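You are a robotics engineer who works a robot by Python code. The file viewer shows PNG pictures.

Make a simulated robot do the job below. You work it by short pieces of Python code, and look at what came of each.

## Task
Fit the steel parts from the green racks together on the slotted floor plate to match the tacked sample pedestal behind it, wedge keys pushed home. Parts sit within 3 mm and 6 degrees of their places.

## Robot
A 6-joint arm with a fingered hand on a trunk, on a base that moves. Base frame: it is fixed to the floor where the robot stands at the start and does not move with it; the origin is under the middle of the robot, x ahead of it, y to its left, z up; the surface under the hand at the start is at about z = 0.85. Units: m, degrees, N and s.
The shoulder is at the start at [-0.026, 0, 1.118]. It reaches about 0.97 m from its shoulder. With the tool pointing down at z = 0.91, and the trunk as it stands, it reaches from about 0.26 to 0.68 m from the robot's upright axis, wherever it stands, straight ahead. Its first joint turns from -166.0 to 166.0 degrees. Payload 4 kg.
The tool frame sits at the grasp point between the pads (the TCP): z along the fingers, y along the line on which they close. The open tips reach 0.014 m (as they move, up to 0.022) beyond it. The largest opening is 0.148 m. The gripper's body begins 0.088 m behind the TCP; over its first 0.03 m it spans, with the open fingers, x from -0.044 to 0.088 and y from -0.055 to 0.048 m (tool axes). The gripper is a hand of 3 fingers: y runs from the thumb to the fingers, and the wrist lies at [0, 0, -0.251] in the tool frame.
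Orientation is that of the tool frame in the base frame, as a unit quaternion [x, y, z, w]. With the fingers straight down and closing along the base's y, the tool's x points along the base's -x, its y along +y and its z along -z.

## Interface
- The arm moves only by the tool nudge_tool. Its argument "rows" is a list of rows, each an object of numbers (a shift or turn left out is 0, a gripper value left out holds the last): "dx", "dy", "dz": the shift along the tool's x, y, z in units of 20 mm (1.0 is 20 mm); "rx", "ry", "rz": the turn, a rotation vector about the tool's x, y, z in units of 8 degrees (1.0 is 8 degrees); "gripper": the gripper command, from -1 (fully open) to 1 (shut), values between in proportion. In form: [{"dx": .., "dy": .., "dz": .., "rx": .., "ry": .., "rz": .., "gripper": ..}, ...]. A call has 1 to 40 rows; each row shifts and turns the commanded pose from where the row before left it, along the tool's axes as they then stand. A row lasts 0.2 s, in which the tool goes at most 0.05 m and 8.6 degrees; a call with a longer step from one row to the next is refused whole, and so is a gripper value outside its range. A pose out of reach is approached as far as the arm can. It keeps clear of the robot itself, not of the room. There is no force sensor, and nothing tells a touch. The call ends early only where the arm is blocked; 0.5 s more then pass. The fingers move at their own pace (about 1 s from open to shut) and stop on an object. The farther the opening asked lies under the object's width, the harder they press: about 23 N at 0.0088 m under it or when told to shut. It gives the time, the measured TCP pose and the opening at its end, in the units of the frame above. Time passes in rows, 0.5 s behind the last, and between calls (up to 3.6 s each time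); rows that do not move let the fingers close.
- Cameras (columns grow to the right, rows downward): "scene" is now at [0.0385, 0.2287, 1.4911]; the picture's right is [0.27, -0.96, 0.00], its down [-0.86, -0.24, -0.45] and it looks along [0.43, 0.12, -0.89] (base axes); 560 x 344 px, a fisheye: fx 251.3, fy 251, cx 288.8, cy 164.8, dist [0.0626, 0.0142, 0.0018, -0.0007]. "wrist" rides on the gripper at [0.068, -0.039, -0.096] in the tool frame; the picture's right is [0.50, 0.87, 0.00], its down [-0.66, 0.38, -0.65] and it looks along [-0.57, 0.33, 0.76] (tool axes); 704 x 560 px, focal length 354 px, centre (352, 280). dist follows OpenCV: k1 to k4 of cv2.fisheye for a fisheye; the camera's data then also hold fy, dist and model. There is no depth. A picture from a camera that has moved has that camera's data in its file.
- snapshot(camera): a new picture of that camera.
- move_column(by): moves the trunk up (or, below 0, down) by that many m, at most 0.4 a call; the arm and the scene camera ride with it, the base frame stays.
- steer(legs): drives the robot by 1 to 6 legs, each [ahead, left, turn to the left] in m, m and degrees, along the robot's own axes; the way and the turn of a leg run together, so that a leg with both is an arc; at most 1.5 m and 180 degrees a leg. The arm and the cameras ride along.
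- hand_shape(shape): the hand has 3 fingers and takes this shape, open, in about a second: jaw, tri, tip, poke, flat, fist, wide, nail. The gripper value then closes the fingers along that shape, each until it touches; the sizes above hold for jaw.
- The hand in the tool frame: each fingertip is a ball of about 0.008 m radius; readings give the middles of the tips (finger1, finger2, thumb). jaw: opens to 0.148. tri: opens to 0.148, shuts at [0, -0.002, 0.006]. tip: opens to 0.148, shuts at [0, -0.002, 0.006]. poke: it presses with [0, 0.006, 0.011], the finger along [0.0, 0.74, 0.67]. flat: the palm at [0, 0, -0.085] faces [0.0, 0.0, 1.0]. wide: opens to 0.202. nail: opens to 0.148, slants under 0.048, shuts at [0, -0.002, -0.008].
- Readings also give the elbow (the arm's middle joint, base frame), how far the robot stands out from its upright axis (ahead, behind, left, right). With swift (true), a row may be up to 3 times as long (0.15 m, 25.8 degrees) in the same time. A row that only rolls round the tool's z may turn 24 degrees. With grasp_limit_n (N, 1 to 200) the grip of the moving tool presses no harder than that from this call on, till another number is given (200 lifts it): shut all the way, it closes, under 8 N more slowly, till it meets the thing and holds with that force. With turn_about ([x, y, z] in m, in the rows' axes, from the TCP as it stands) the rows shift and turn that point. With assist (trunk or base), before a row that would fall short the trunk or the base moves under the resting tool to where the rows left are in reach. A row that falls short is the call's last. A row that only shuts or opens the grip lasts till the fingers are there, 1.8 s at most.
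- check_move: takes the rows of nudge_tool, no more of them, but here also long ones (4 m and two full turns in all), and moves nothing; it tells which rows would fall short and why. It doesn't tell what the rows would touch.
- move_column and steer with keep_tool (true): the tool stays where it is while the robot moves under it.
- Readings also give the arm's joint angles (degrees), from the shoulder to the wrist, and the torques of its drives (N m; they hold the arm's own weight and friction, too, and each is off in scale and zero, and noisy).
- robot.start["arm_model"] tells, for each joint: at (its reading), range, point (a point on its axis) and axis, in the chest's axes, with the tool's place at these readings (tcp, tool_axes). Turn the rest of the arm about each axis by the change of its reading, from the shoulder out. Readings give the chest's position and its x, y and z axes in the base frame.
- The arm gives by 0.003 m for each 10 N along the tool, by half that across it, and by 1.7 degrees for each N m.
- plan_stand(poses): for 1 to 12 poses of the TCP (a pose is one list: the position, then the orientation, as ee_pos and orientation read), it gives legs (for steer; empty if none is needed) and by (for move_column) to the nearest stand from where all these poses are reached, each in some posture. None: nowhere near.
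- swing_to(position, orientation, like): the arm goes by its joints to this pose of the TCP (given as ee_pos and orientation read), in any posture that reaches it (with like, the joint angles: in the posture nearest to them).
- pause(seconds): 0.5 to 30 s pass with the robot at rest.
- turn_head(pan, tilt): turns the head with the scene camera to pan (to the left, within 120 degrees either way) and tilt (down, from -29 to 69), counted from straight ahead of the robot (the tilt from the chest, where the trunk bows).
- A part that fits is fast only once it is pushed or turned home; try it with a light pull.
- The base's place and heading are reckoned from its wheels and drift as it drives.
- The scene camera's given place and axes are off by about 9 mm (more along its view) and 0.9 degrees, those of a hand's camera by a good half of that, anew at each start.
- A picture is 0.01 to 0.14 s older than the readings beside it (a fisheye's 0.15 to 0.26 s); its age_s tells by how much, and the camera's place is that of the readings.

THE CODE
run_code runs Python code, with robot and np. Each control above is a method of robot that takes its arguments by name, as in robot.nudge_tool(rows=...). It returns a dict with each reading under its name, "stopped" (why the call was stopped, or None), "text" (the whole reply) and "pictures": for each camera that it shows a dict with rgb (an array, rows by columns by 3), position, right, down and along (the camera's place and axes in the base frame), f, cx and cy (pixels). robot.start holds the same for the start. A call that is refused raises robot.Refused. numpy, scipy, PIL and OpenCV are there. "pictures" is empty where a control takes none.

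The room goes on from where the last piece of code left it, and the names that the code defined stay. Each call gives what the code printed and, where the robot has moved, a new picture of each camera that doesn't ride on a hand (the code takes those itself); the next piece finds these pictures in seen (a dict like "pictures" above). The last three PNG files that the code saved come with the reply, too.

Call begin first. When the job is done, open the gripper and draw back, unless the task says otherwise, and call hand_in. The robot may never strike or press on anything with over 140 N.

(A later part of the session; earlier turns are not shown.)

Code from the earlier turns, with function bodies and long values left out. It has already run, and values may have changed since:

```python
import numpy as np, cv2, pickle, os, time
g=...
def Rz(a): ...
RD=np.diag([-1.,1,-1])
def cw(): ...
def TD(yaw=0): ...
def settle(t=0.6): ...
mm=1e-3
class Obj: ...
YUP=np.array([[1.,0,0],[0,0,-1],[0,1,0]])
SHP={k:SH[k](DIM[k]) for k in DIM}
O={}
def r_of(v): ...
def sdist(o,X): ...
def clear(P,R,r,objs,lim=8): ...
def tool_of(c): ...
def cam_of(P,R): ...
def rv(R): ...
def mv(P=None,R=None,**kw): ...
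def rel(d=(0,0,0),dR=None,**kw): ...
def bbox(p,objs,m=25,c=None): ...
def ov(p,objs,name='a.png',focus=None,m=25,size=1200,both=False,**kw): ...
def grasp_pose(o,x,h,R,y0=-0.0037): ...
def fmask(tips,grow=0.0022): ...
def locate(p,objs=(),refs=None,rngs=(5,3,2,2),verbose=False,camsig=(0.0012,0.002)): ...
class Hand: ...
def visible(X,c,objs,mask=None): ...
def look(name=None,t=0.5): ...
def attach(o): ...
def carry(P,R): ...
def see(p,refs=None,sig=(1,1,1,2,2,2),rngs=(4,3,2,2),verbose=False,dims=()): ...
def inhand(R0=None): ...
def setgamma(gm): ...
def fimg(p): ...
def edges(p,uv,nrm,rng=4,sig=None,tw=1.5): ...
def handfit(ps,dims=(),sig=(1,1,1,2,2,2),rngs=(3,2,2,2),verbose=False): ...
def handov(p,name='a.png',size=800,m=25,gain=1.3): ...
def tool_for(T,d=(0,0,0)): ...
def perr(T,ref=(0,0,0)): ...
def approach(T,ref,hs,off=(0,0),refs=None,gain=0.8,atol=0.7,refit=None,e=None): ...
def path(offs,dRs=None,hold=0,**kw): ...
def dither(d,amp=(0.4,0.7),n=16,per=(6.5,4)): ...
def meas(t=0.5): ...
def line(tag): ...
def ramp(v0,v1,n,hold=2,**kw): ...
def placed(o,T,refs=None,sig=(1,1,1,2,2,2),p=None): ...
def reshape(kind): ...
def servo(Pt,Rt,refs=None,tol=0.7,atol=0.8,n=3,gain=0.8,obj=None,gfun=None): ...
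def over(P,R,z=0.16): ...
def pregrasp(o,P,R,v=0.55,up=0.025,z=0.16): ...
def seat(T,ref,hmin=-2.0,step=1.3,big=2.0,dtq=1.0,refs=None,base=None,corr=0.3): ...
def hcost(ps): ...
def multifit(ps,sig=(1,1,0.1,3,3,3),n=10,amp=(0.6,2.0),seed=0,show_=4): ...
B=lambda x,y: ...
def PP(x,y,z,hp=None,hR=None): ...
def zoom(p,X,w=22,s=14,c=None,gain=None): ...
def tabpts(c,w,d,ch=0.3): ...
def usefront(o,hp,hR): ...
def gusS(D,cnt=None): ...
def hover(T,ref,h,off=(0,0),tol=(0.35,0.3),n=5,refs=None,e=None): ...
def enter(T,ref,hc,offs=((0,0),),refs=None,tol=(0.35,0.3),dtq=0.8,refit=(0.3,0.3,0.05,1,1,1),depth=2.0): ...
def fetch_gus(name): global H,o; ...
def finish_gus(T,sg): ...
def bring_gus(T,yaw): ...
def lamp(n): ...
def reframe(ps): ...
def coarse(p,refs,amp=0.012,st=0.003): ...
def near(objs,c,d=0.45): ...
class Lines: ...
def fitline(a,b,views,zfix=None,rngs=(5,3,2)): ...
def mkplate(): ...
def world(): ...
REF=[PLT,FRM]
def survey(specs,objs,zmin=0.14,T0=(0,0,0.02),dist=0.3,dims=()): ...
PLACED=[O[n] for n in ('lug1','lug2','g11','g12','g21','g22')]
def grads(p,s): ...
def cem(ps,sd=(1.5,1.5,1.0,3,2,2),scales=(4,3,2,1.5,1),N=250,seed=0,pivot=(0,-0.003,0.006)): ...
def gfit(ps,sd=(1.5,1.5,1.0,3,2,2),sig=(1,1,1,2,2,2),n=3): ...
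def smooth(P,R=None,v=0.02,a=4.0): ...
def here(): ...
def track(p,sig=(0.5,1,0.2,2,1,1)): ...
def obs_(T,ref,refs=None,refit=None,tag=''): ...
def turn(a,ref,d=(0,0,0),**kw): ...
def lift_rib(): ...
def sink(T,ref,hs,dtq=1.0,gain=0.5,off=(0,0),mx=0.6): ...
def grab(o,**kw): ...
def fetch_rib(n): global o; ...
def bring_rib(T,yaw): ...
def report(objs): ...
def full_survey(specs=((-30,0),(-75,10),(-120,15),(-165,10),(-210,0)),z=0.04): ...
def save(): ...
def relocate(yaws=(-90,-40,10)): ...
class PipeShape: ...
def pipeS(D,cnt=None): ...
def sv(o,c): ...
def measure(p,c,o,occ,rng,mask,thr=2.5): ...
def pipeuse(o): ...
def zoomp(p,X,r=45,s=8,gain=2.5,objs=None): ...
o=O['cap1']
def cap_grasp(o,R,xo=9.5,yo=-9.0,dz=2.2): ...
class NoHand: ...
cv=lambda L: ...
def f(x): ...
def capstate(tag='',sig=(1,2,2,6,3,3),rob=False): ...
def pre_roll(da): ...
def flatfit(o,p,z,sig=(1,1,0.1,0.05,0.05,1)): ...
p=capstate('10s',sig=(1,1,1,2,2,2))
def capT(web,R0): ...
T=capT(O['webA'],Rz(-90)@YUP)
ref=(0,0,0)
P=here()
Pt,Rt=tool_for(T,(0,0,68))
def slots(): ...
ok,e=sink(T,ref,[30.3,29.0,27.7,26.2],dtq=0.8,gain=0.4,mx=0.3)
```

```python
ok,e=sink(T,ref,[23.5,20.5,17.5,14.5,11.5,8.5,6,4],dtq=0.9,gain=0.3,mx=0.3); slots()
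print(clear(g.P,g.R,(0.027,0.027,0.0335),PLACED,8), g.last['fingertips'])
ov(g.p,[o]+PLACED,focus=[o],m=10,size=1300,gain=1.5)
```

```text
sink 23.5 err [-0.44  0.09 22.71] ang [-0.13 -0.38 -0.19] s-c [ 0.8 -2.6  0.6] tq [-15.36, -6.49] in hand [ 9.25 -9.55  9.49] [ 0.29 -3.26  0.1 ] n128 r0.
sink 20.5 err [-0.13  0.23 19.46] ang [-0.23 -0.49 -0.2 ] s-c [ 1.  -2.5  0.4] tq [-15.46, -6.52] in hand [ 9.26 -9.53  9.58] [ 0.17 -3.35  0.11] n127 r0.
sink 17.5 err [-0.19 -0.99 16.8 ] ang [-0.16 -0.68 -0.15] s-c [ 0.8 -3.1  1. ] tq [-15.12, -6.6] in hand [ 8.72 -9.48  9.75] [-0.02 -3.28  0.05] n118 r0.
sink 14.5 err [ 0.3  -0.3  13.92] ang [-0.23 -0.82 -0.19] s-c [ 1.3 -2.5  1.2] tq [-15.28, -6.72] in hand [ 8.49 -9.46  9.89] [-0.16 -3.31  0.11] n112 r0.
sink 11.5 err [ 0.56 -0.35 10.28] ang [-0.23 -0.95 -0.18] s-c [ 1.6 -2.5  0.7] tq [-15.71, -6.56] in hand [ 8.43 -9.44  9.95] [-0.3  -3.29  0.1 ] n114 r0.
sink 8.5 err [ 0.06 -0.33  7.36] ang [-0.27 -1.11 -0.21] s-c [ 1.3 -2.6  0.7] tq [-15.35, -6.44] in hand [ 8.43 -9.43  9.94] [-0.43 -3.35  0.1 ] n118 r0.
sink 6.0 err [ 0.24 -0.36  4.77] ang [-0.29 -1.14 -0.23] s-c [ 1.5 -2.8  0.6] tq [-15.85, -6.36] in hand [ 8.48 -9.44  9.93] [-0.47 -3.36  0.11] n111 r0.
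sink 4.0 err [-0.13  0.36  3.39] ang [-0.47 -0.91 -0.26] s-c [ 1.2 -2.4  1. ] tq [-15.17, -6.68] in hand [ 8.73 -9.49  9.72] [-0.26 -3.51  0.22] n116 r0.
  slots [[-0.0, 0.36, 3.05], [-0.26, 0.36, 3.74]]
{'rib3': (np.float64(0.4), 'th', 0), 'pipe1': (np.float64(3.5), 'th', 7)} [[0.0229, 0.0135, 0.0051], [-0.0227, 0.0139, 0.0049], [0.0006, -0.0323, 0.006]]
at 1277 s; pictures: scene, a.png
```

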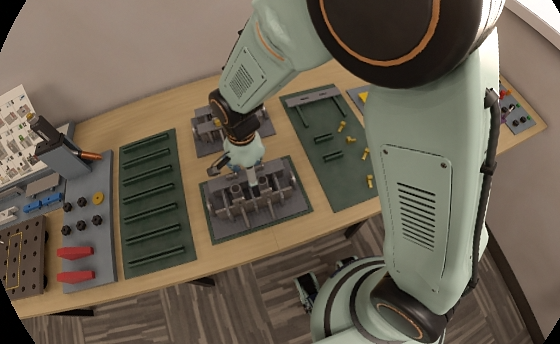

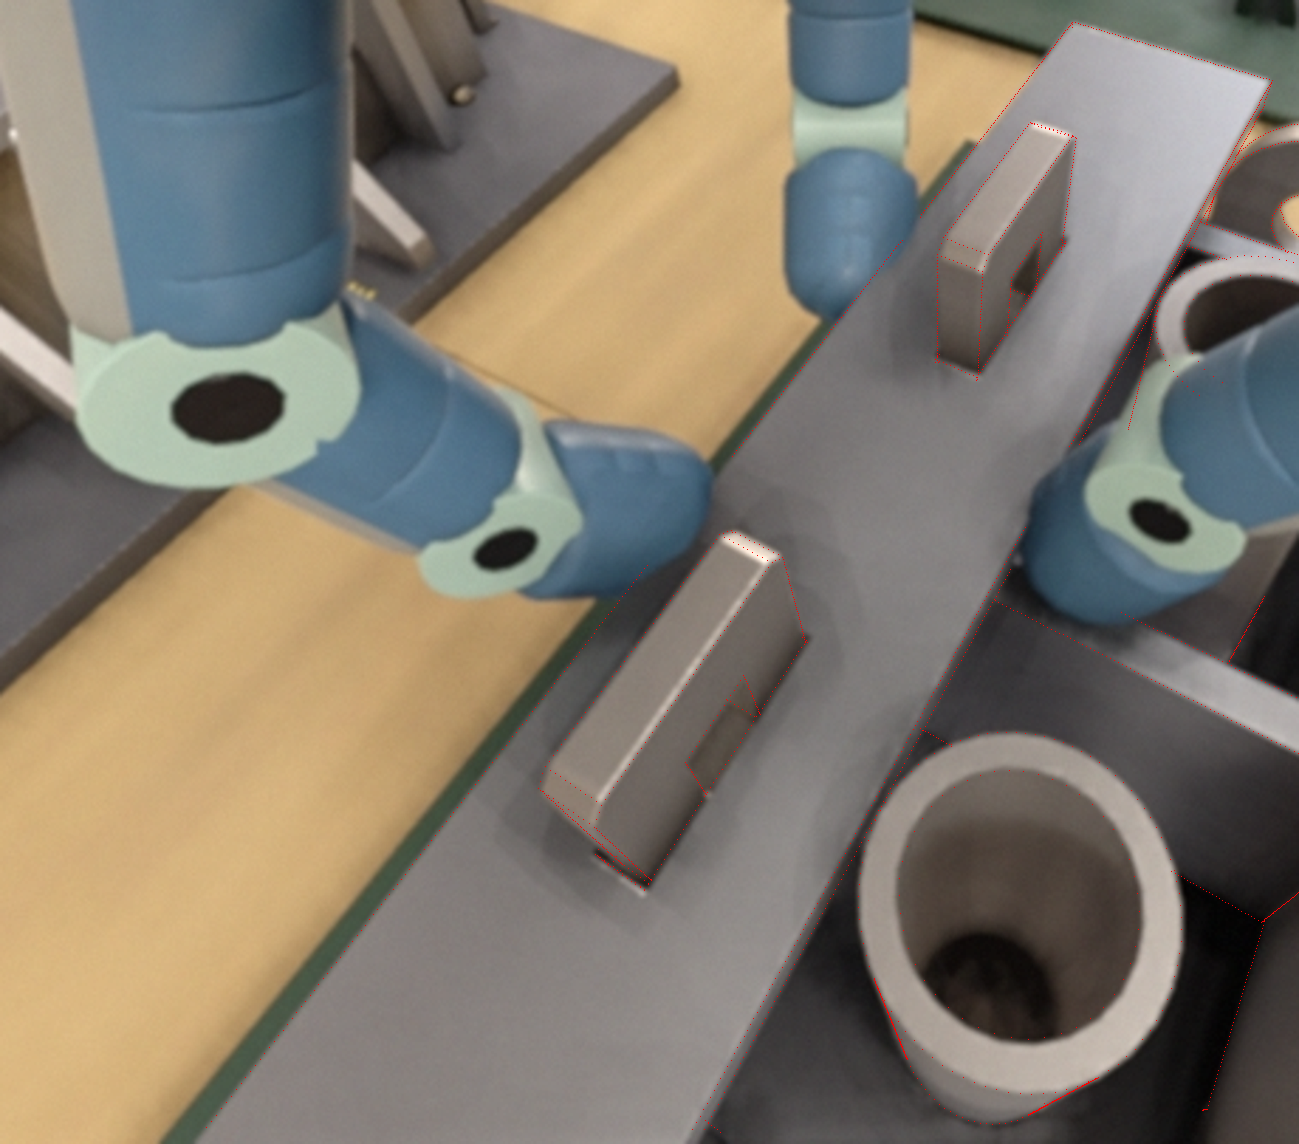

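```python
r=ramp(0.40,0.12,12); print(r['gripper_width'],r['fingertips'])
p=placed(o,T,refs=g.refs,sig=(1,1,1.5,1,2,1))
ov(g.p,[o]+PLACED,'b.png',focus=[o],m=10,size=1000,gain=1.5)
print(clear(g.P,g.R,r_of(0.12),PLACED+[o],8))
rel([0,0,0.01],step=0.002); rel([0,0,0.04],step=0.008); rel([0,0,0.04],step=0.02)
p=placed(o,T,refs=g.refs,sig=(1,1,1.5,1,2,1)); PLACED.append(o); g.refs=REF+PLACED; save()
ov(g.p,PLACED,'a.png',focus=[o],m=30,size=1100,gain=1.5)
```

```text
0.0679 [[0.0351, 0.0195, 0.0054], [-0.0348, 0.0198, 0.0062], [-0.0002, -0.0432, 0.0057]]
cap1 -> cap off [-0.13  0.32 -0.03] ang [-0.15  0.3  -0.13] (138, 0.12857983987333732) sd [0.09 0.09 0.21]
{'rib3': (np.float64(-0.4), 'th', 0), 'pipe1': (np.float64(4.4), 'th', 3), 'cap1': (np.float64(2.9), 'f2', 0)}
cap1 -> cap off [ 0.44  0.29 -1.58] ang [-0.43 -3.81 -0.07] (134, 0.1918665098971763) sd [0.11 0.2  0.42]
at 1285 s; pictures: scene, b.png, a.png
```

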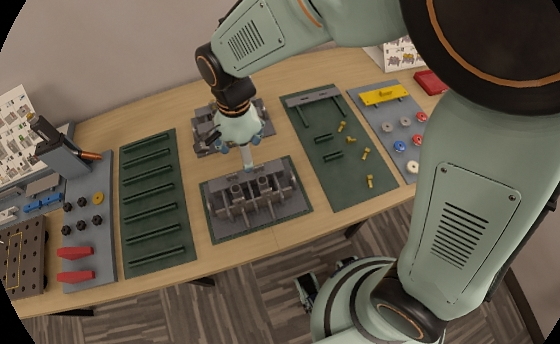

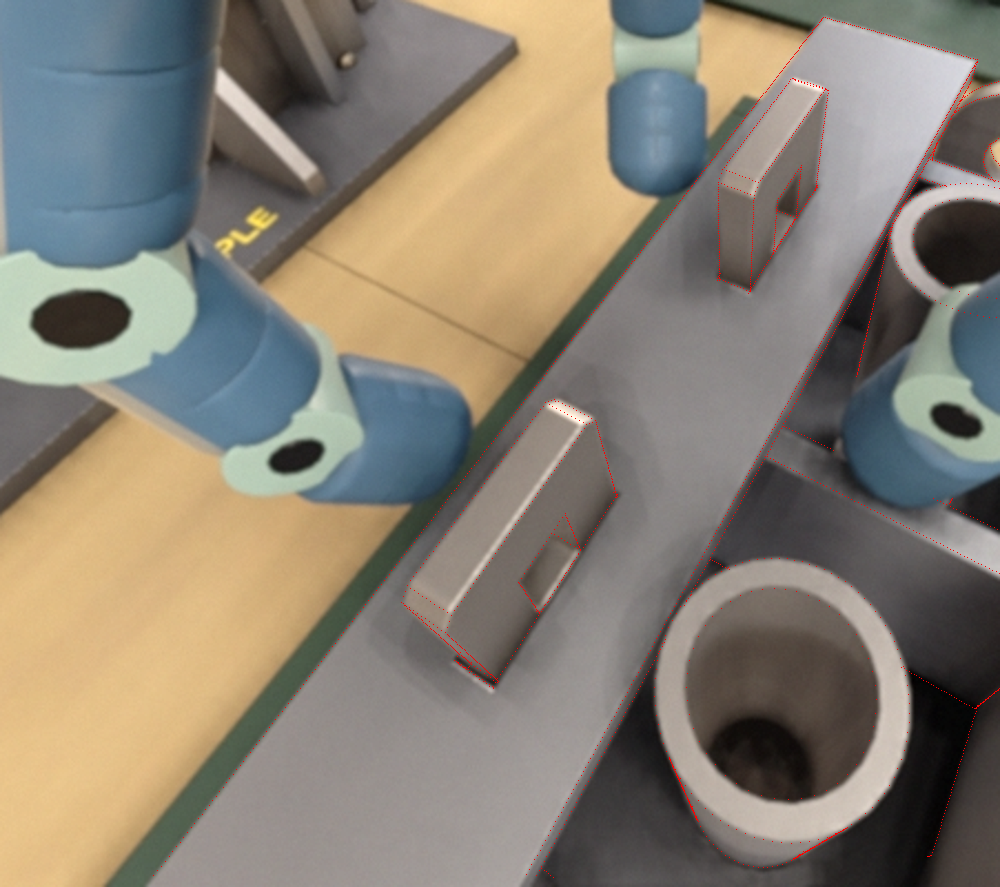

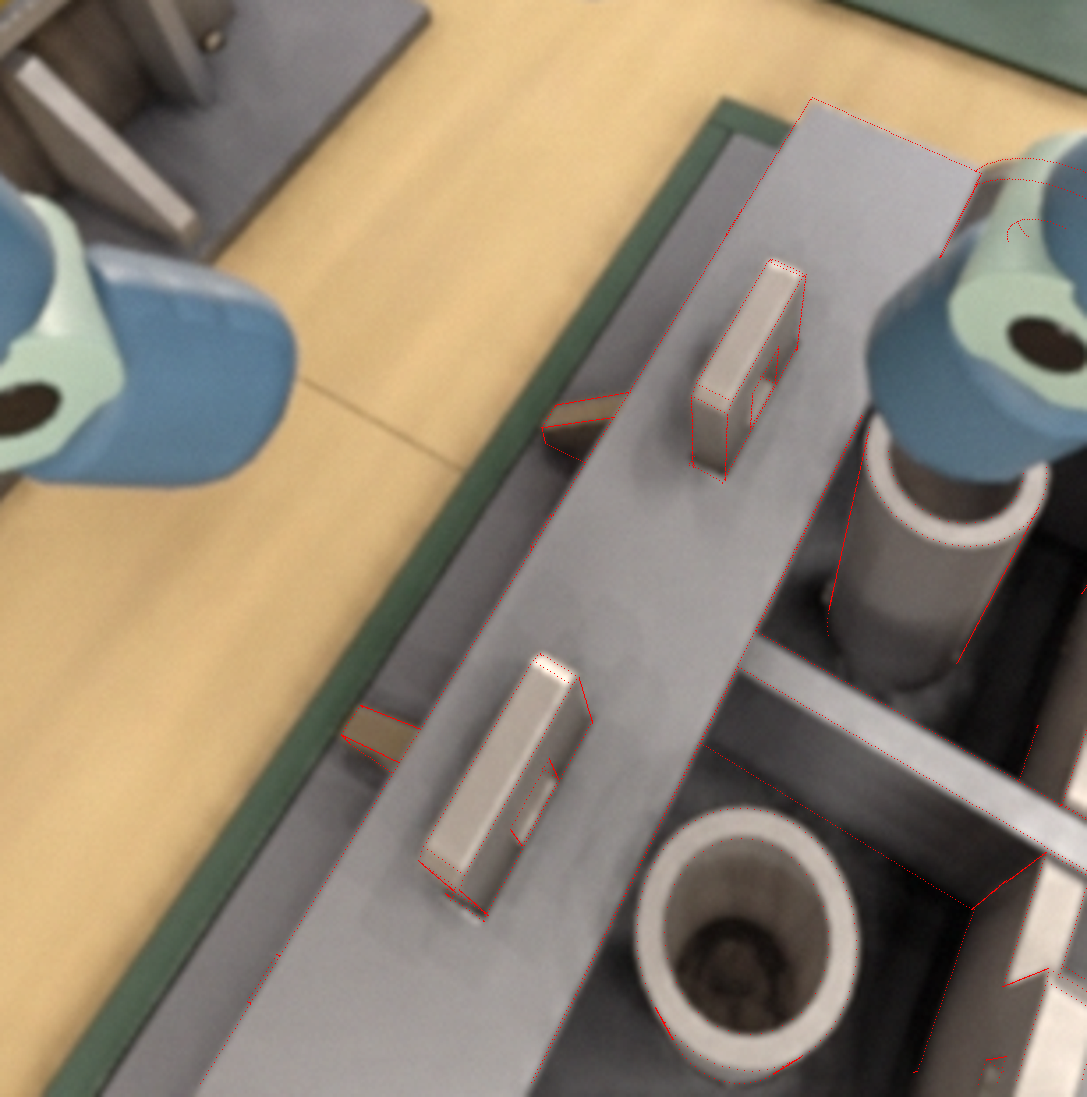

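```python
o.p=T.p+np.array([-0.1,0.3,0])*mm; o.R=Rz(-0.1)@T.R; save()
o=O['cap2']; R=TD(-90); P=cap_grasp(o,R,8.7,-9.3,1.4); print(P)
p=pregrasp(o,P,R,v=0.04,up=0.022,z=0.16)
flatfit(o,p,0.0114); P=cap_grasp(o,R,8.7,-9.3,1.4)
p=servo(P,R,tol=0.45,n=3)
print(g.last['fingertips'], np.round((o.p-g.P)@g.R*1000,1))
ov(p,[o],focus=[o],m=30,size=1000)
```

```text
[ 0.2896 -0.3092  0.0187]
clear {'cap2': (np.float64(4.9), 'f1', 0)}
 servo 0 [ 1.  -0.6 -1.7] [-0.05  0.22  0.11] cam shift [ 0.4  0.6 -0.6]
 servo 1 [-0.2 -0.9 -0. ] [-0.01  0.21  0.13] cam shift [ 1.   1.  -1.5]
 servo 0 [-1.   0.7 -1.7] [-0.    0.19  0.09] cam shift [ 1.1 -0.3 -0.5]
 servo 1 [-0.1 -1.6  0.4] [-0.05  0.35  0.07] cam shift [ 1.4  0.8 -1.1]
 servo 2 [ 0.2 -0.8  0.4] [-0.2   0.23  0.03] cam shift [1.2 1.7 0.3]
 servo 3 [-0.7 -0.5 -0.5] [-0.17  0.15  0.05] cam shift [0.6 0.2 0.3]
n 166 med 0.23
cap2 [ 280.2 -300.3   11.4] rot [-0.  -0.  -0.1] sd [0.03 0.11 0.08] [0.04 0.05 0.03] 166 0.23

 servo 0 [-0.9 -0.2 -0.3] [-0.08  0.14  0.09] cam shift [0.7 0.3 0.1]
 servo 1 [0.5 5.3 0.4] [0.03 0.22 0.11] cam shift [ 1.3 -2.2 -0.9]
 servo 2 [-1.  -1.5  0.5] [-0.05  0.19  0.06] cam shift [ 0.9  0.  -0.9]
 servo 3 [ 0.3 -1.  -0.6] [0.03 0.22 0.11] cam shift [ 0.2 -0.1 -1.2]
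[[0.0372, 0.022, 0.0063], [-0.0371, 0.0217, 0.0064], [-0.0001, -0.043, 0.0061]] [ 7.7 -9.1  8. ]
at 1300 s; pictures: scene, a.png
```

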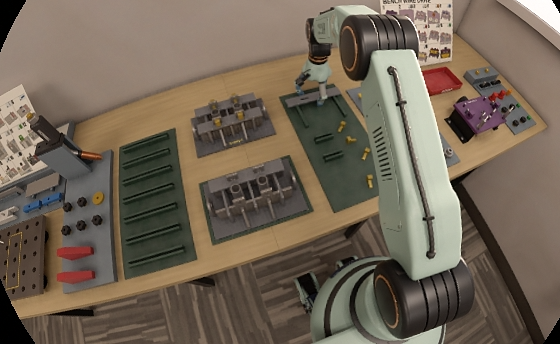

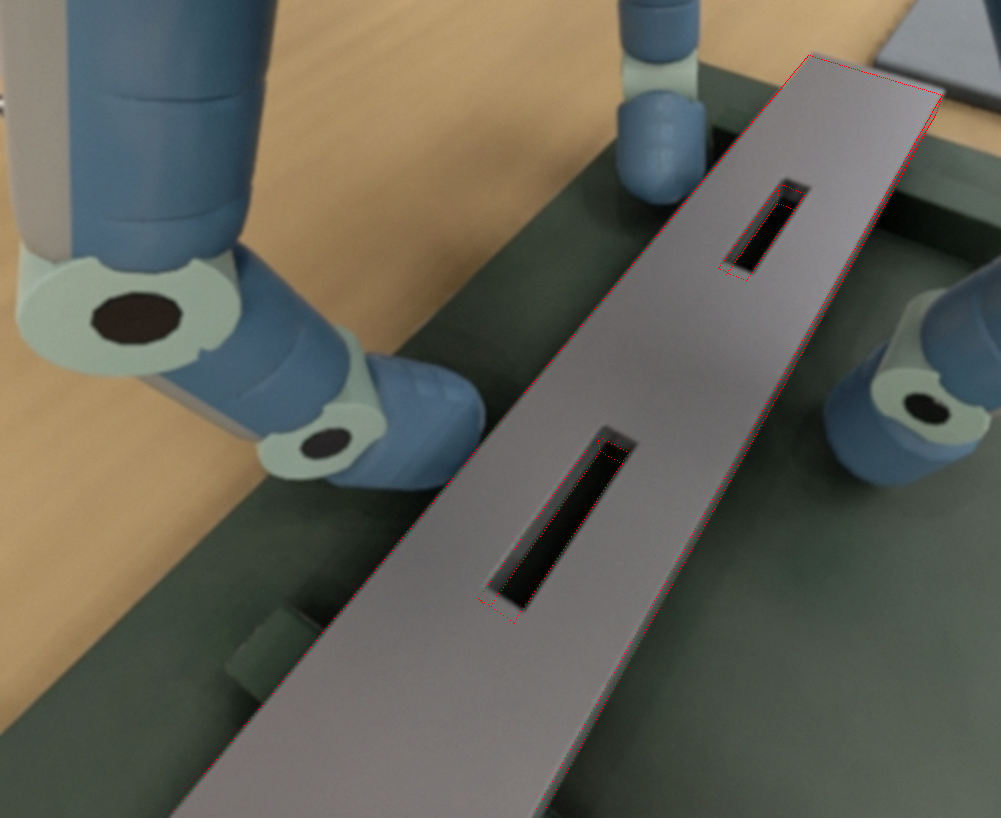

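```python
g.hR0=g.R.T@o.R; attach(o); s=np.sign((g.hR0@[0,0,1.])[1])
def relfit(sd=(3,1,0.5,0.5,0.5,0.5)):
    p=look(); gfit([p],n=2,sd=sd,sig=(2,1,0.5,0.5,0.5,0.5)); return p
p=relfit()
for k in range(2):
    d=(g.hp*1000-[8.7,-9.3,7.6]); 
    if abs(d).max()<0.6: break
    rel(cw()[1]@d*mm*0.9,step=0.002); g.hp=g.hp-d*mm*0.9; p=relfit((1.5,1,1,0.5,0.5,0.5))
g.hpre=g.hp.copy(); assert abs(g.hp[2]*1000-7.6)<0.9
r=ramp(0.04,0.30,8); print(r['gripper_width'],r['fingertips'])
r=ramp(0.30,0.40,3); print(r['gripper_width'],r['fingertips'])
p=relfit((1,1,1,1,1,1)); rel([0,0,0.012],step=0.0015); p=relfit((1,1,1,2,2,1)); print(g.last['fingertips']); handov(p,'a.png',size=700,m=20)
```

```text
142.6 in hand [ 5.44 -9.01  7.99] [-0.3  -0.19  0.06] n165 r0.17 sd [0.15 0.07 0.17]
142.6 in hand [ 5.44 -9.01  7.99] [-0.29 -0.19  0.06] n165 r0.17 sd [0.15 0.07 0.17]
143.6 in hand [ 8.17 -8.95  8.08] [-0.5  -0.23  0.06] n167 r0.17 sd [0.14 0.07 0.16]
143.1 in hand [ 8.24 -8.99  8.  ] [-0.33 -0.22  0.06] n167 r0.18 sd [0.14 0.07 0.16]
0.0495 [[0.0273, 0.0163, 0.0064], [-0.0268, 0.0159, 0.0062], [-0.0001, -0.034, 0.0061]]
0.046 [[0.022, 0.014, 0.0045], [-0.0216, 0.014, 0.0053], [0.0, -0.0331, 0.0061]]
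131.7 in hand [ 8.02 -9.18  8.32] [-0.81 -0.28  0.1 ] n158 r0.17 sd [0.15 0.07 0.17]
130.9 in hand [ 8.   -9.17  8.35] [-0.91 -0.28  0.1 ] n158 r0.17 sd [0.15 0.07 0.17]
127.3 in hand [ 7.76 -9.65 10.35] [-0.12 -1.96  0.35] n156 r0.20 sd [0.16 0.07 0.19]
126.7 in hand [ 7.8  -9.67 10.3 ] [-0.01 -1.95  0.35] n157 r0.19 sd [0.15 0.07 0.18]
[[0.0226, 0.0144, 0.0058], [-0.0227, 0.0134, 0.0047], [-0.0001, -0.0343, 0.0062]]
at 1309 s; pictures: scene, a.png
```

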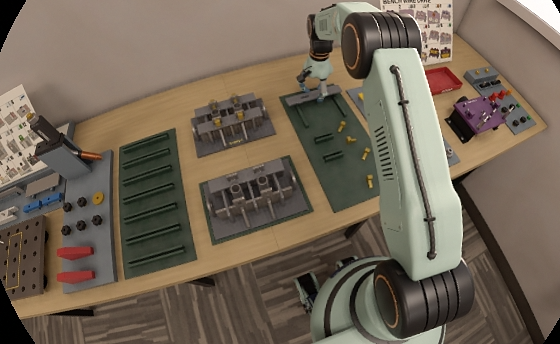

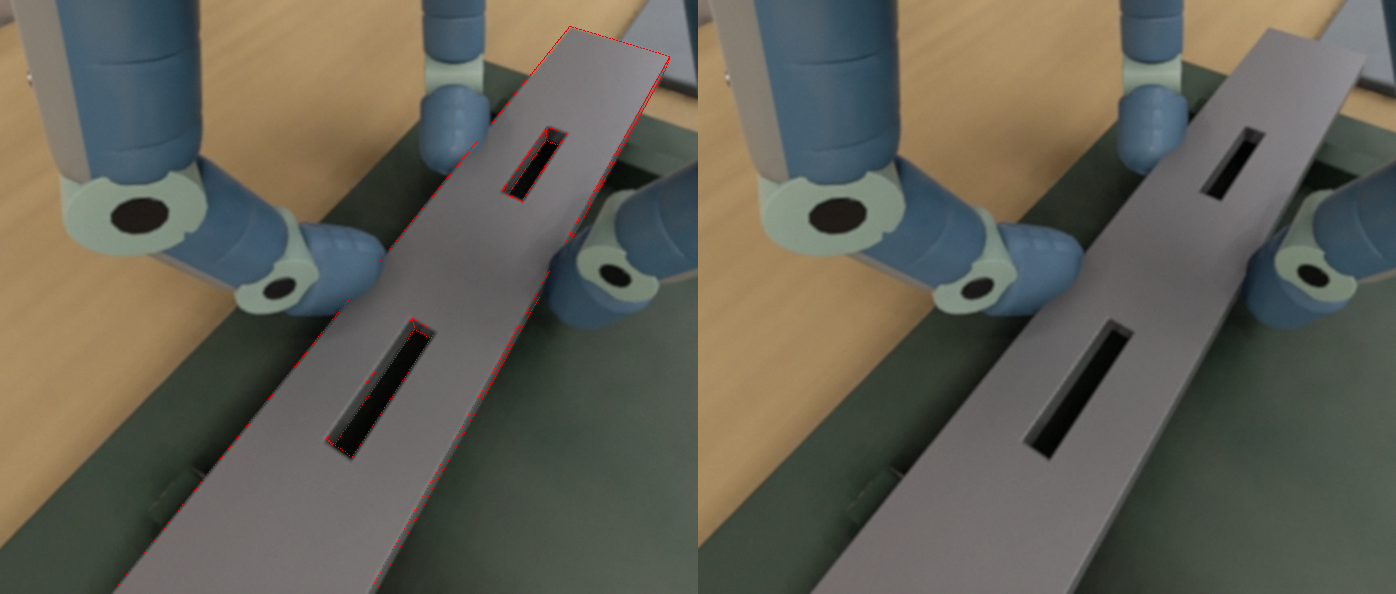

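```python
rel([0,0,-0.0115],step=0.0015); ramp(0.40,0.15,8); g.hp=g.hpre.copy(); g.hR=g.hR0.copy(); p=relfit((1.5,1,1,0.5,0.5,0.5))
for k in range(3):
    d=(g.hp*1000-[8.7,-9.3,6.7]); 
    if abs(d[2])<0.4 and abs(d).max()<0.9: break
    rel(cw()[1]@d*mm*0.9,step=0.002); g.hp=g.hp-d*mm*0.9; p=relfit((1.5,1,1,0.5,0.5,0.5))
g.hpre=g.hp.copy(); assert abs(g.hp[2]*1000-6.8)<0.7
r=ramp(0.15,0.30,5); print(r['gripper_width'],r['fingertips'])
r=ramp(0.30,0.40,3); print(r['gripper_width'],r['fingertips'])
p=relfit((1,1,1,1,1,1)); rel([0,0,0.012],step=0.0015); p=relfit((1,1,1,2,2,1)); print(g.last['fingertips']); handov(p,'a.png',size=700,m=20)
```

```text
142.9 in hand [ 7.79 -9.8   8.39] [-0.24 -0.18  0.5 ] n167 r0.19 sd [0.13 0.06 0.16]
142.9 in hand [ 7.8  -9.8   8.37] [-0.2  -0.17  0.49] n167 r0.19 sd [0.13 0.06 0.16]
142.5 in hand [ 8.22 -9.64  7.  ] [-0.42 -0.21  0.5 ] n169 r0.16 sd [0.14 0.06 0.16]
142.5 in hand [ 8.22 -9.64  7.  ] [-0.43 -0.21  0.5 ] n169 r0.16 sd [0.14 0.06 0.16]
0.0489 [[0.0271, 0.0164, 0.006], [-0.0266, 0.0159, 0.0064], [0.0001, -0.0343, 0.0059]]
0.0468 [[0.0237, 0.0147, 0.0049], [-0.023, 0.0152, 0.0046], [0.0003, -0.0333, 0.0065]]
136.6 in hand [ 8.23 -8.72  6.72] [-0.44 -0.19  0.15] n164 r0.16 sd [0.14 0.07 0.16]
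136.5 in hand [ 8.22 -8.71  6.74] [-0.5  -0.2   0.15] n164 r0.16 sd [0.14 0.07 0.16]
108.1 in hand [ 8.17 -9.75  7.88] [-2.48 -1.35 -0.09] n161 r0.40 sd [0.17 0.08 0.19]
108.0 in hand [ 8.15 -9.73  7.93] [-2.59 -1.35 -0.09] n162 r0.40 sd [0.17 0.08 0.19]
[[0.0232, 0.0139, 0.0044], [-0.0233, 0.0127, 0.0047], [0.0001, -0.0333, 0.0059]]
at 1321 s; pictures: scene, a.png
```

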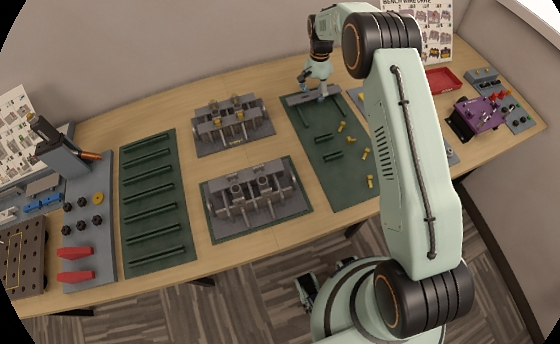

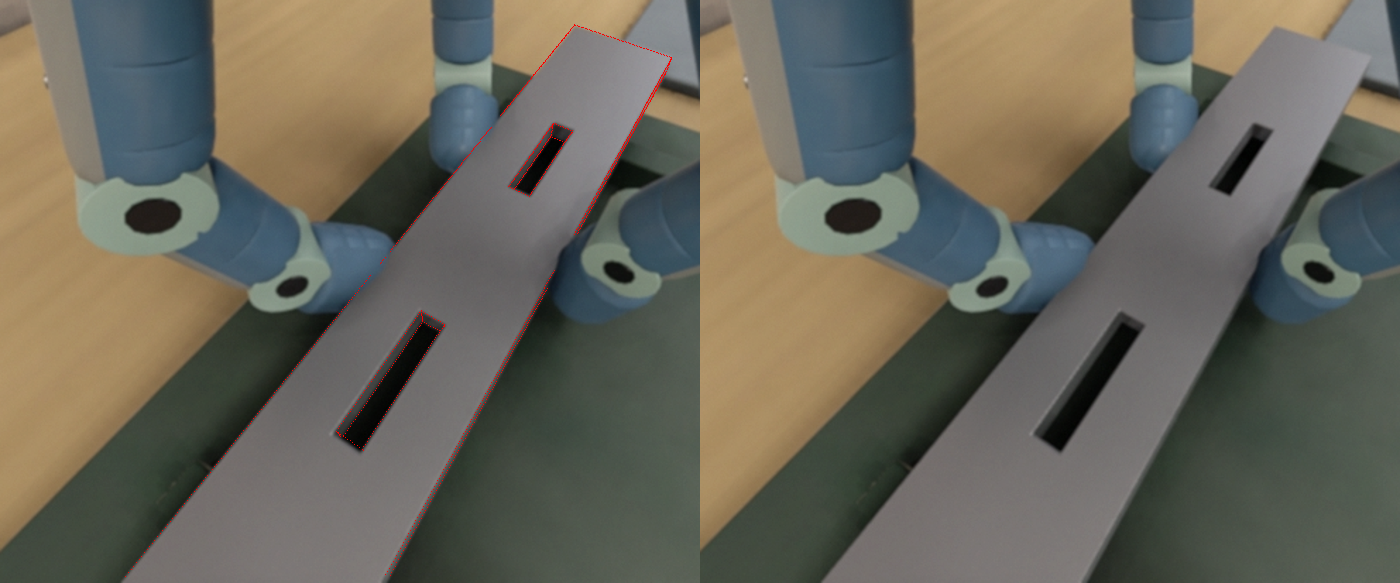

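```python
multifit([p],sig=(1,1,0.5,2,1,1),n=8,amp=(0.4,1.5),show_=2)
T=capT(O['webB'],Rz(90)@YUP); ref=(0,0,0); g.refit=(0.5,0.5,0.3,1,1,0.7)
P=here(); smooth([P[0],P[1],0.14],v=0.015)
smooth([0.0,-0.06,0.14],TD(-45),v=0.02,a=3); p=relfit((0.7,0.7,0.7,1.5,1,1))
smooth([-0.03,0.0,0.14],TD(30),v=0.02,a=3)
Pt,Rt=tool_for(T,(0,0,68)); print(Pt,rv(Rt@RD.T))
smooth(Pt,Rt,v=0.02,a=3); p=relfit((0.7,0.7,0.7,1.5,1,1)); print(g.last['joint angles']); e,a=obs_(T,ref,tag='high')
e,a=approach(T,ref,[45,35],e=e,atol=0.5)
slots()
ov(g.p,[o]+PLACED,focus=[o],m=10,size=1300,gain=1.5)
```

```text
114.4 in hand [ 6.13 -9.43  8.64] [-3.64 -0.81 -0.3 ] n161 r0.32 sd [0.21 0.09 0.22]
110.0 in hand [ 7.9  -9.52  8.4 ] [-3.65 -1.26 -0.15] n164 r0.35 sd [0.21 0.1  0.23]
89.5 in hand [ 7.25 -9.77  9.01] [-4.44 -1.91  0.08] n148 r0.31 sd [0.2  0.07 0.18]
89.4 in hand [ 7.21 -9.77  9.02] [-4.55 -1.94  0.09] n146 r0.31 sd [0.19 0.07 0.18]
[-0.0453  0.0078  0.136 ] [-4.7986 -1.8404 90.0585]
94.3 in hand [ 8.04 -9.73  9.09] [-1.85 -3.15  0.16] n165 r0.46 sd [0.14 0.07 0.18]
92.9 in hand [ 7.99 -9.69  9.18] [-2.08 -3.18  0.17] n165 r0.49 sd [0.14 0.07 0.19]
[-37.9, 3.1, 0.0, 129.9, -14.1, 39.0, -132.2]
high err [-0.36  0.54 69.24] ang [ 1.61 -3.56 -0.51] s-c [ 0.5 -1.3  0.4] tq [-10.64, -7.08] in hand [ 8.16 -9.84  8.9 ] [-0.97 -3.08  0.17] n163 r0.
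h=45.0 err [ 0.27  0.79 45.5 ] ang [ 1.41 -4.15  0.02] s-c [ 0.7 -0.6  0.7] tq [-11.61, -6.6] in hand [ 8.23 -9.9   8.84] [-0.78 -3.12  0.18] n162 r0.
h=35.0 err [ 0.33  0.07 35.37] ang [-0.04  0.04  0.06] s-c [ 1.  -0.7  1.1] tq [-12.63, -6.11] in hand [ 8.21 -9.96  8.82] [-0.51 -3.11  0.15] n162 r0.
  slots [[0.38, 0.07, 35.38], [0.29, 0.07, 35.36]]
at 1349 s; pictures: scene, a.png
```

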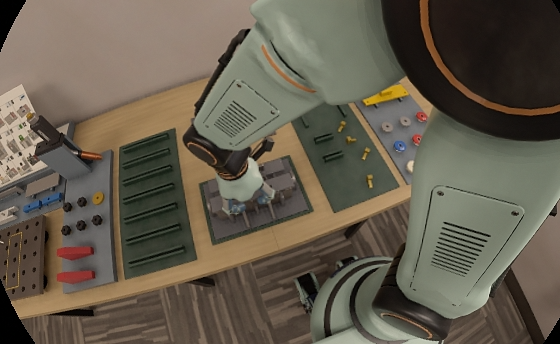

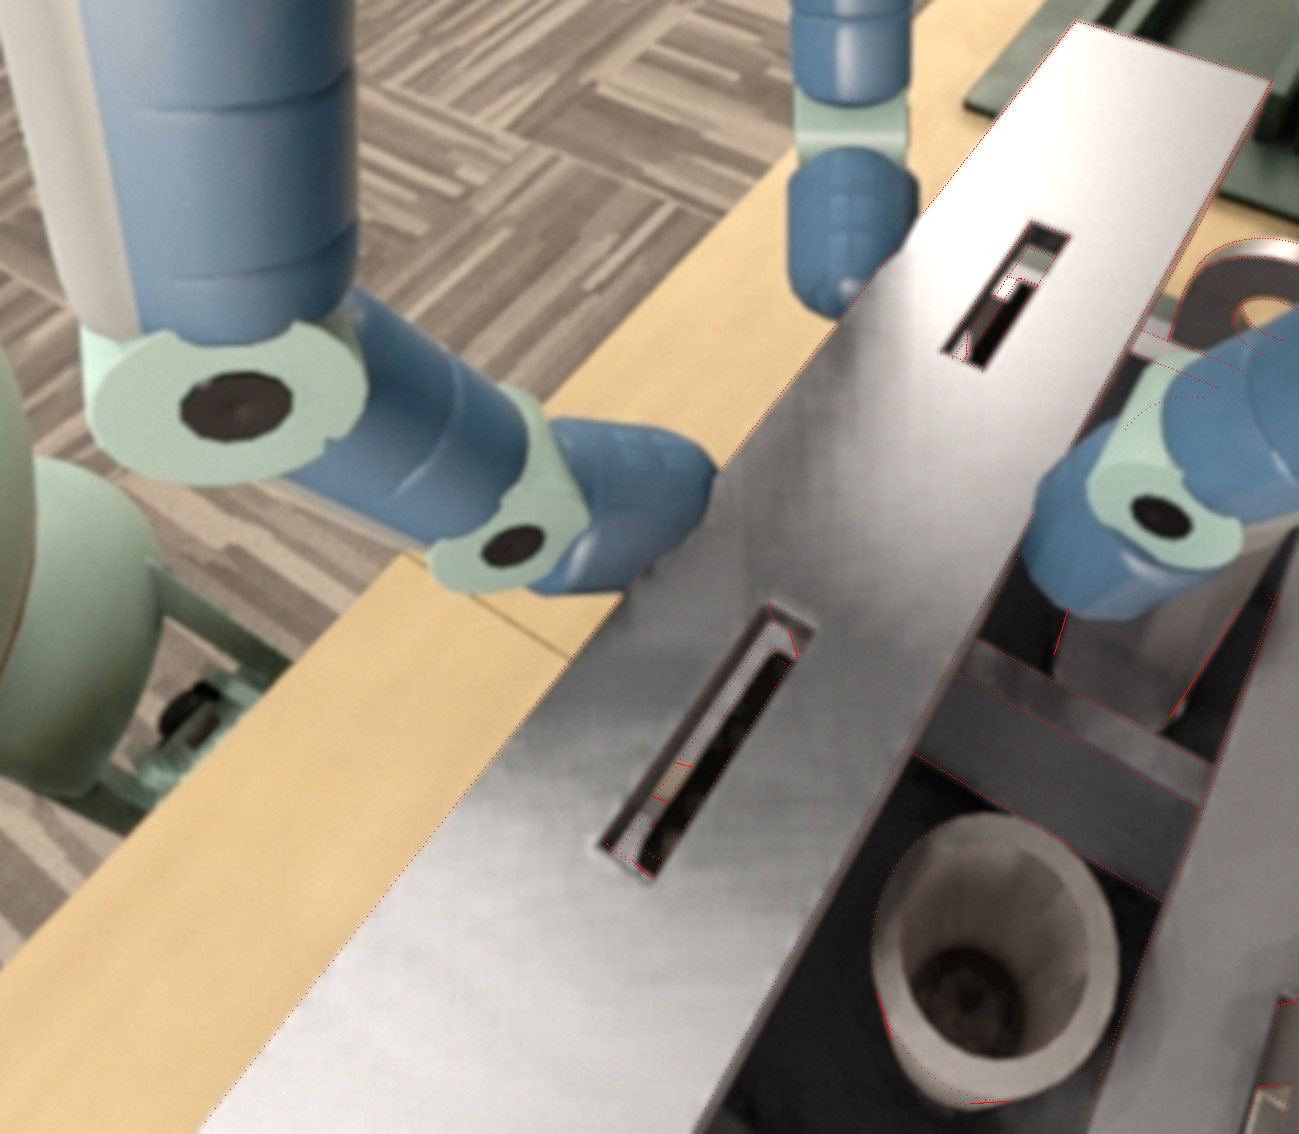

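```python
e=hover(T,ref,31.8,tol=(0.25,0.9),e=e,n=4); slots(); print(o.res)
g.h=e[2]
ok,e=sink(T,ref,[30.3,29.0,27.7,26.2],dtq=0.7,gain=0.4,mx=0.3); slots(); print(o.res)
ov(g.p,[o]+PLACED,focus=[o],m=10,size=1300,gain=1.2)
```

```text
hover err [ 0.12 -1.03 31.49] ang [-0.04 -0.16  0.06] s-c [ 0.9 -1.6  0.3] tq [-12.38, -6.13] in hand [  8.39 -10.     8.73] [-0.33 -3.12  0.17] n154 r0.
hover err [ 0.1  -1.02 31.53] ang [-0.06 -0.28  0.06] s-c [ 1.  -2.5  0.3] tq [-12.51, -6.31] in hand [  8.41 -10.02   8.69] [-0.2  -3.11  0.17] n152 r0.
hover err [ 0.86  0.44 31.63] ang [-0.01 -0.52  0.01] s-c [ 1.8 -1.8  0.3] tq [-12.56, -6.25] in hand [  8.55 -10.07   8.6 ] [ 0.04 -3.12  0.19] n161 r0.
hover err [-0.88  0.22 31.63] ang [-0.05 -0.47  0.06] s-c [ 0.7 -1.8  0.4] tq [-12.1, -6.33] in hand [  8.41 -10.05   8.64] [-0.02 -3.09  0.17] n154 r0.
  slots [[-0.83, 0.22, 31.63], [-0.93, 0.22, 31.62]]
(154, 0.24240332280679927)
sink 30.3 err [-0.73  0.41 30.07] ang [-0.06 -0.45  0.05] s-c [ 0.6 -1.6  0.2] tq [-12.6, -6.35] in hand [  8.34 -10.03   8.68] [-0.03 -3.09  0.18] n153 r0.
sink 29.0 err [-0.67  0.47 29.18] ang [-0.07 -0.45  0.05] s-c [ 0.3 -1.5  0.6] tq [-12.55, -6.31] in hand [  8.27 -10.02   8.7 ] [-0.01 -3.09  0.19] n153 r0.
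sink 27.7 err [ 0.25  0.2  28.06] ang [-0.13 -0.38  0.07] s-c [ 1.  -1.6  0.9] tq [-12.71, -6.28] in hand [ 8.23 -9.99  8.77] [-0.09 -3.02  0.15] n144 r0.
sink 26.2 err [ 0.22  0.07 26.02] ang [-0.06 -0.61 -0.08] s-c [ 1.1 -1.5  0.3] tq [-12.89, -6.27] in hand [ 8.32 -9.98  8.74] [ 0.12 -3.1   0.29] n143 r0.
  slots [[0.19, 0.07, 26.02], [0.25, 0.07, 26.02]]
(143, 0.27788446263134514)
at 1357 s; pictures: scene, a.png
```

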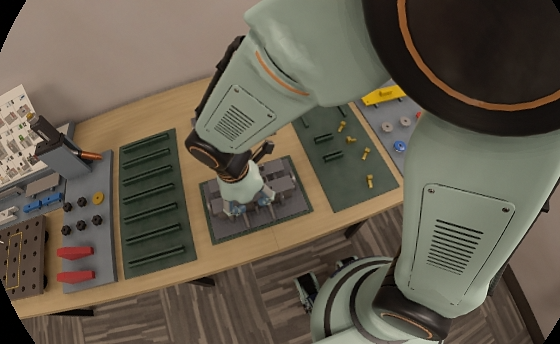

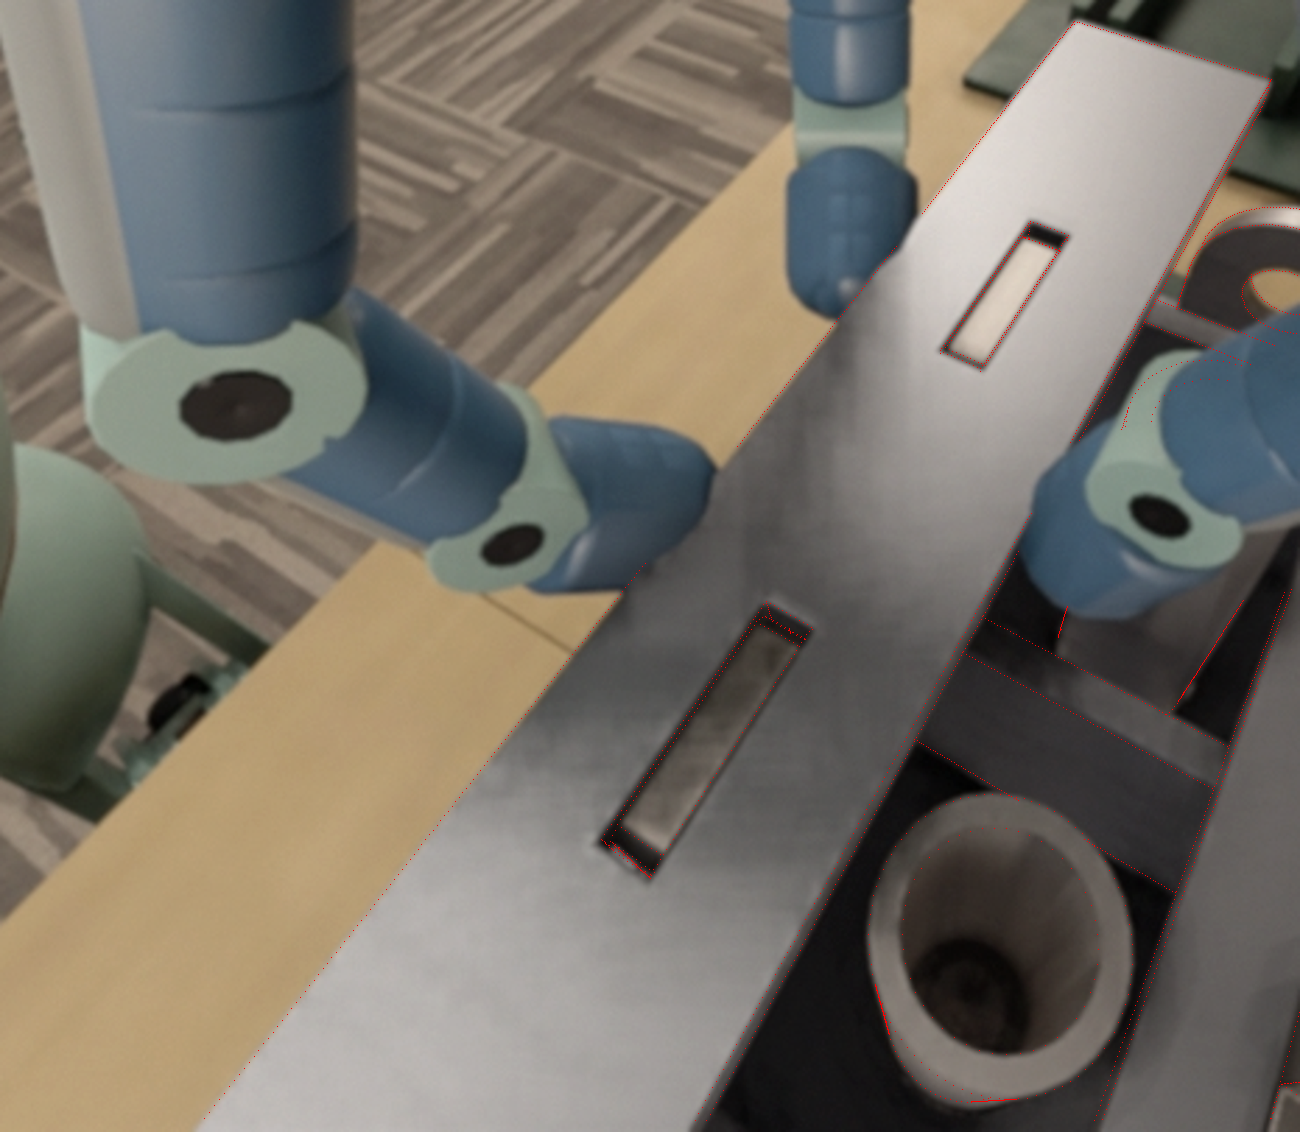

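```python
ok,e=sink(T,ref,[23.5,20.5,17.5,14.5,11.5,8.5,6,4.3],dtq=0.9,gain=0.3,mx=0.3); slots()
print(clear(g.P,g.R,(0.027,0.027,0.0335),PLACED,8), g.last['fingertips'])
print(clear(g.P,g.R,r_of(0.14)+0.002,PLACED,8))
ov(g.p,[o]+PLACED,focus=[o],m=10,size=1000,gain=1.2)
```

```text
sink 23.5 err [-0.61  0.42 24.1 ] ang [-0.08 -0.52  0.02] s-c [ 0.3 -1.1  1.1] tq [-12.61, -6.22] in hand [  8.39 -10.03   8.74] [ 0.03 -3.11  0.22] n128 r0.
sink 20.5 err [ 0.05  0.73 20.01] ang [ 0.05  0.01 -0.11] s-c [ 0.8 -1.   0.2] tq [-12.71, -6.18] in hand [ 7.99 -9.97  8.96] [-0.48 -3.15  0.27] n118 r0.
sink 17.5 err [ 0.05  0.75 17.22] ang [ 0.07  0.17 -0.09] s-c [ 0.9 -0.9  0.6] tq [-12.96, -6.2] in hand [ 7.94 -9.9   9.11] [-0.7  -3.18  0.3 ] n116 r0.
sink 14.5 err [ 0.08  1.01 14.06] ang [ 0.19  0.38 -0.13] s-c [ 1.  -0.5  0.5] tq [-13.05, -6.14] in hand [ 7.81 -9.88  9.13] [-0.8  -3.29  0.29] n104 r0.
sink 11.5 err [ 0.32  0.33 11.61] ang [ 0.22  0.33 -0.18] s-c [ 1.3 -0.8  1. ] tq [-12.91, -5.94] in hand [ 7.88 -9.86  9.14] [-0.77 -3.32  0.32] n109 r0.
sink 8.5 err [-0.04  0.16  8.32] ang [ 0.27  0.41 -0.2 ] s-c [ 1.  -1.2  0.7] tq [-12.56, -4.95] in hand [ 7.61 -9.89  9.08] [-0.84 -3.35  0.32] n112 r0.
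sink 6.0 err [ 0.37 -0.15  6.76] ang [ 0.16  0.35 -0.21] s-c [ 1.4 -1.4  1.6] tq [-12.85, -5.46] in hand [ 7.61 -9.84  9.09] [-0.8  -3.29  0.33] n108 r0.
sink 4.3 err [ 0.27 -0.13  6.04] ang [ 0.23  0.04 -0.24] s-c [ 1.5 -1.6  2.5] tq [-11.49, -3.96] in hand [ 7.44 -9.77  9.03] [-0.74 -3.34  0.4 ] n109 r0.
contact at 6.04
  slots [[0.16, -0.12, 5.84], [0.38, -0.13, 6.24]]
{'rib3': (np.float64(2.3), 'th', 0), 'pipe2': (np.float64(4.3), 'th', 6)} [[0.0231, 0.0126, 0.0035], [-0.0226, 0.0128, 0.0027], [0.0001, -0.0333, 0.0059]]
{'rib3': (np.float64(2.4), 'th', 0), 'pipe2': (np.float64(5.0), 'th', 3)}
at 1367 s; pictures: scene, a.png
```

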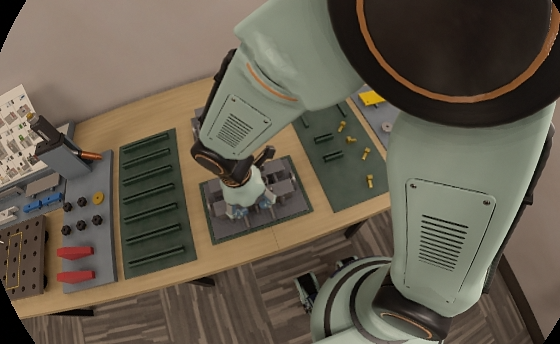

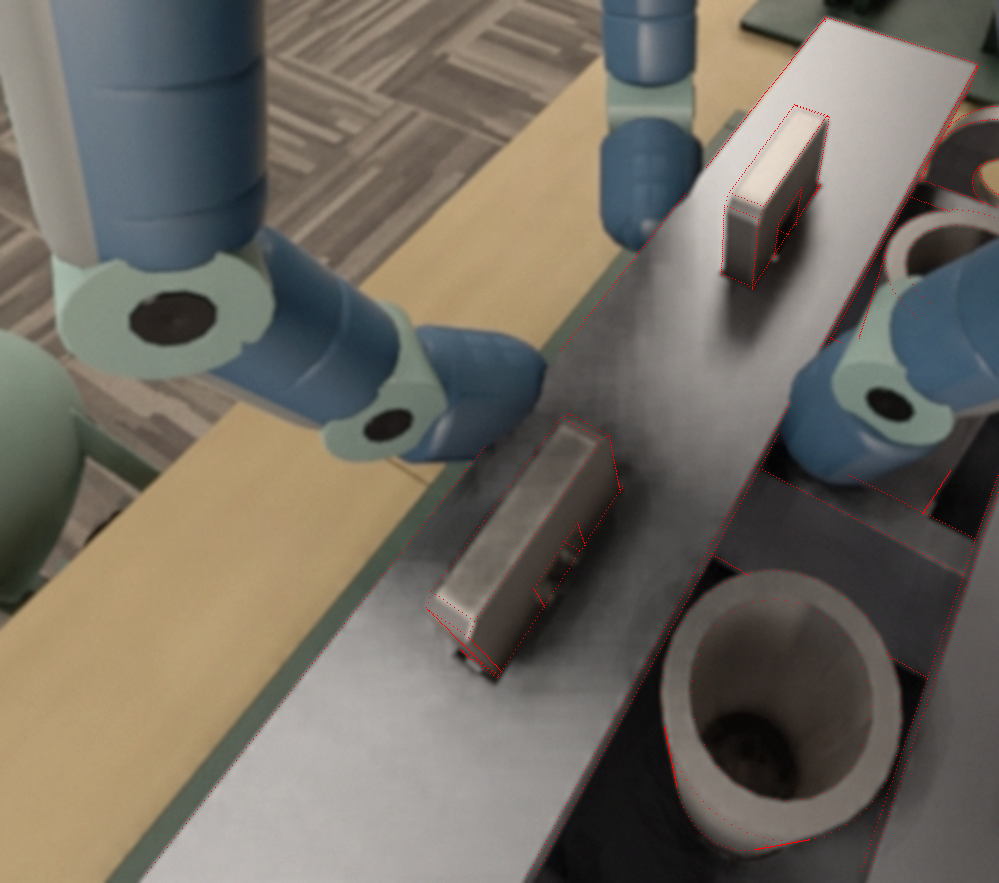

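```python
rel([0.0004,0,0.002],step=0.001); g.h+=2; e,a=obs_(T,ref,tag='unload')
rel([0.0002,0,0.0012],step=0.001); g.h+=1.2; e,a=obs_(T,ref,tag='unload')
ok,e=sink(T,ref,[5.8,4.3],dtq=0.8,gain=0.0); slots()
print(clear(g.P,g.R,(0.027,0.027,0.0335),PLACED,8), g.last['fingertips'])
ov(g.p,[o]+PLACED,focus=[o],m=10,size=1300,gain=1.2)
```

```text
unload err [ 0.13 -0.04  6.03] ang [ 0.28  0.15 -0.28] s-c [ 1.  -1.3  0.7] tq [-12.54, -5.63] in hand [ 7.62 -9.78  9.15] [-0.6  -3.31  0.35] n111 r0.
unload err [ 0.61 -0.24  7.69] ang [ 0.22  0.25 -0.24] s-c [ 1.2 -1.4  1.2] tq [-12.96, -5.96] in hand [ 7.75 -9.8   9.2 ] [-0.68 -3.33  0.36] n109 r0.
sink 5.8 err [ 0.63 -0.22  6.31] ang [ 0.22  0.17 -0.25] s-c [ 1.2 -1.3  1.5] tq [-13.07, -5.88] in hand [ 7.8  -9.8   9.21] [-0.65 -3.37  0.37] n112 r0.
sink 4.3 err [ 0.68 -0.23  4.9 ] ang [ 0.3   0.17 -0.25] s-c [ 1.3 -1.3  1.6] tq [-13.1, -5.93] in hand [ 7.85 -9.8   9.23] [-0.61 -3.42  0.39] n111 r0.
  slots [[0.56, -0.23, 4.64], [0.79, -0.23, 5.15]]
{'rib3': (np.float64(1.5), 'th', 0), 'pipe2': (np.float64(3.8), 'th', 6)} [[0.0231, 0.0126, 0.0035], [-0.0226, 0.0128, 0.0027], [0.0001, -0.0333, 0.0059]]
at 1371 s; pictures: scene, a.png
```

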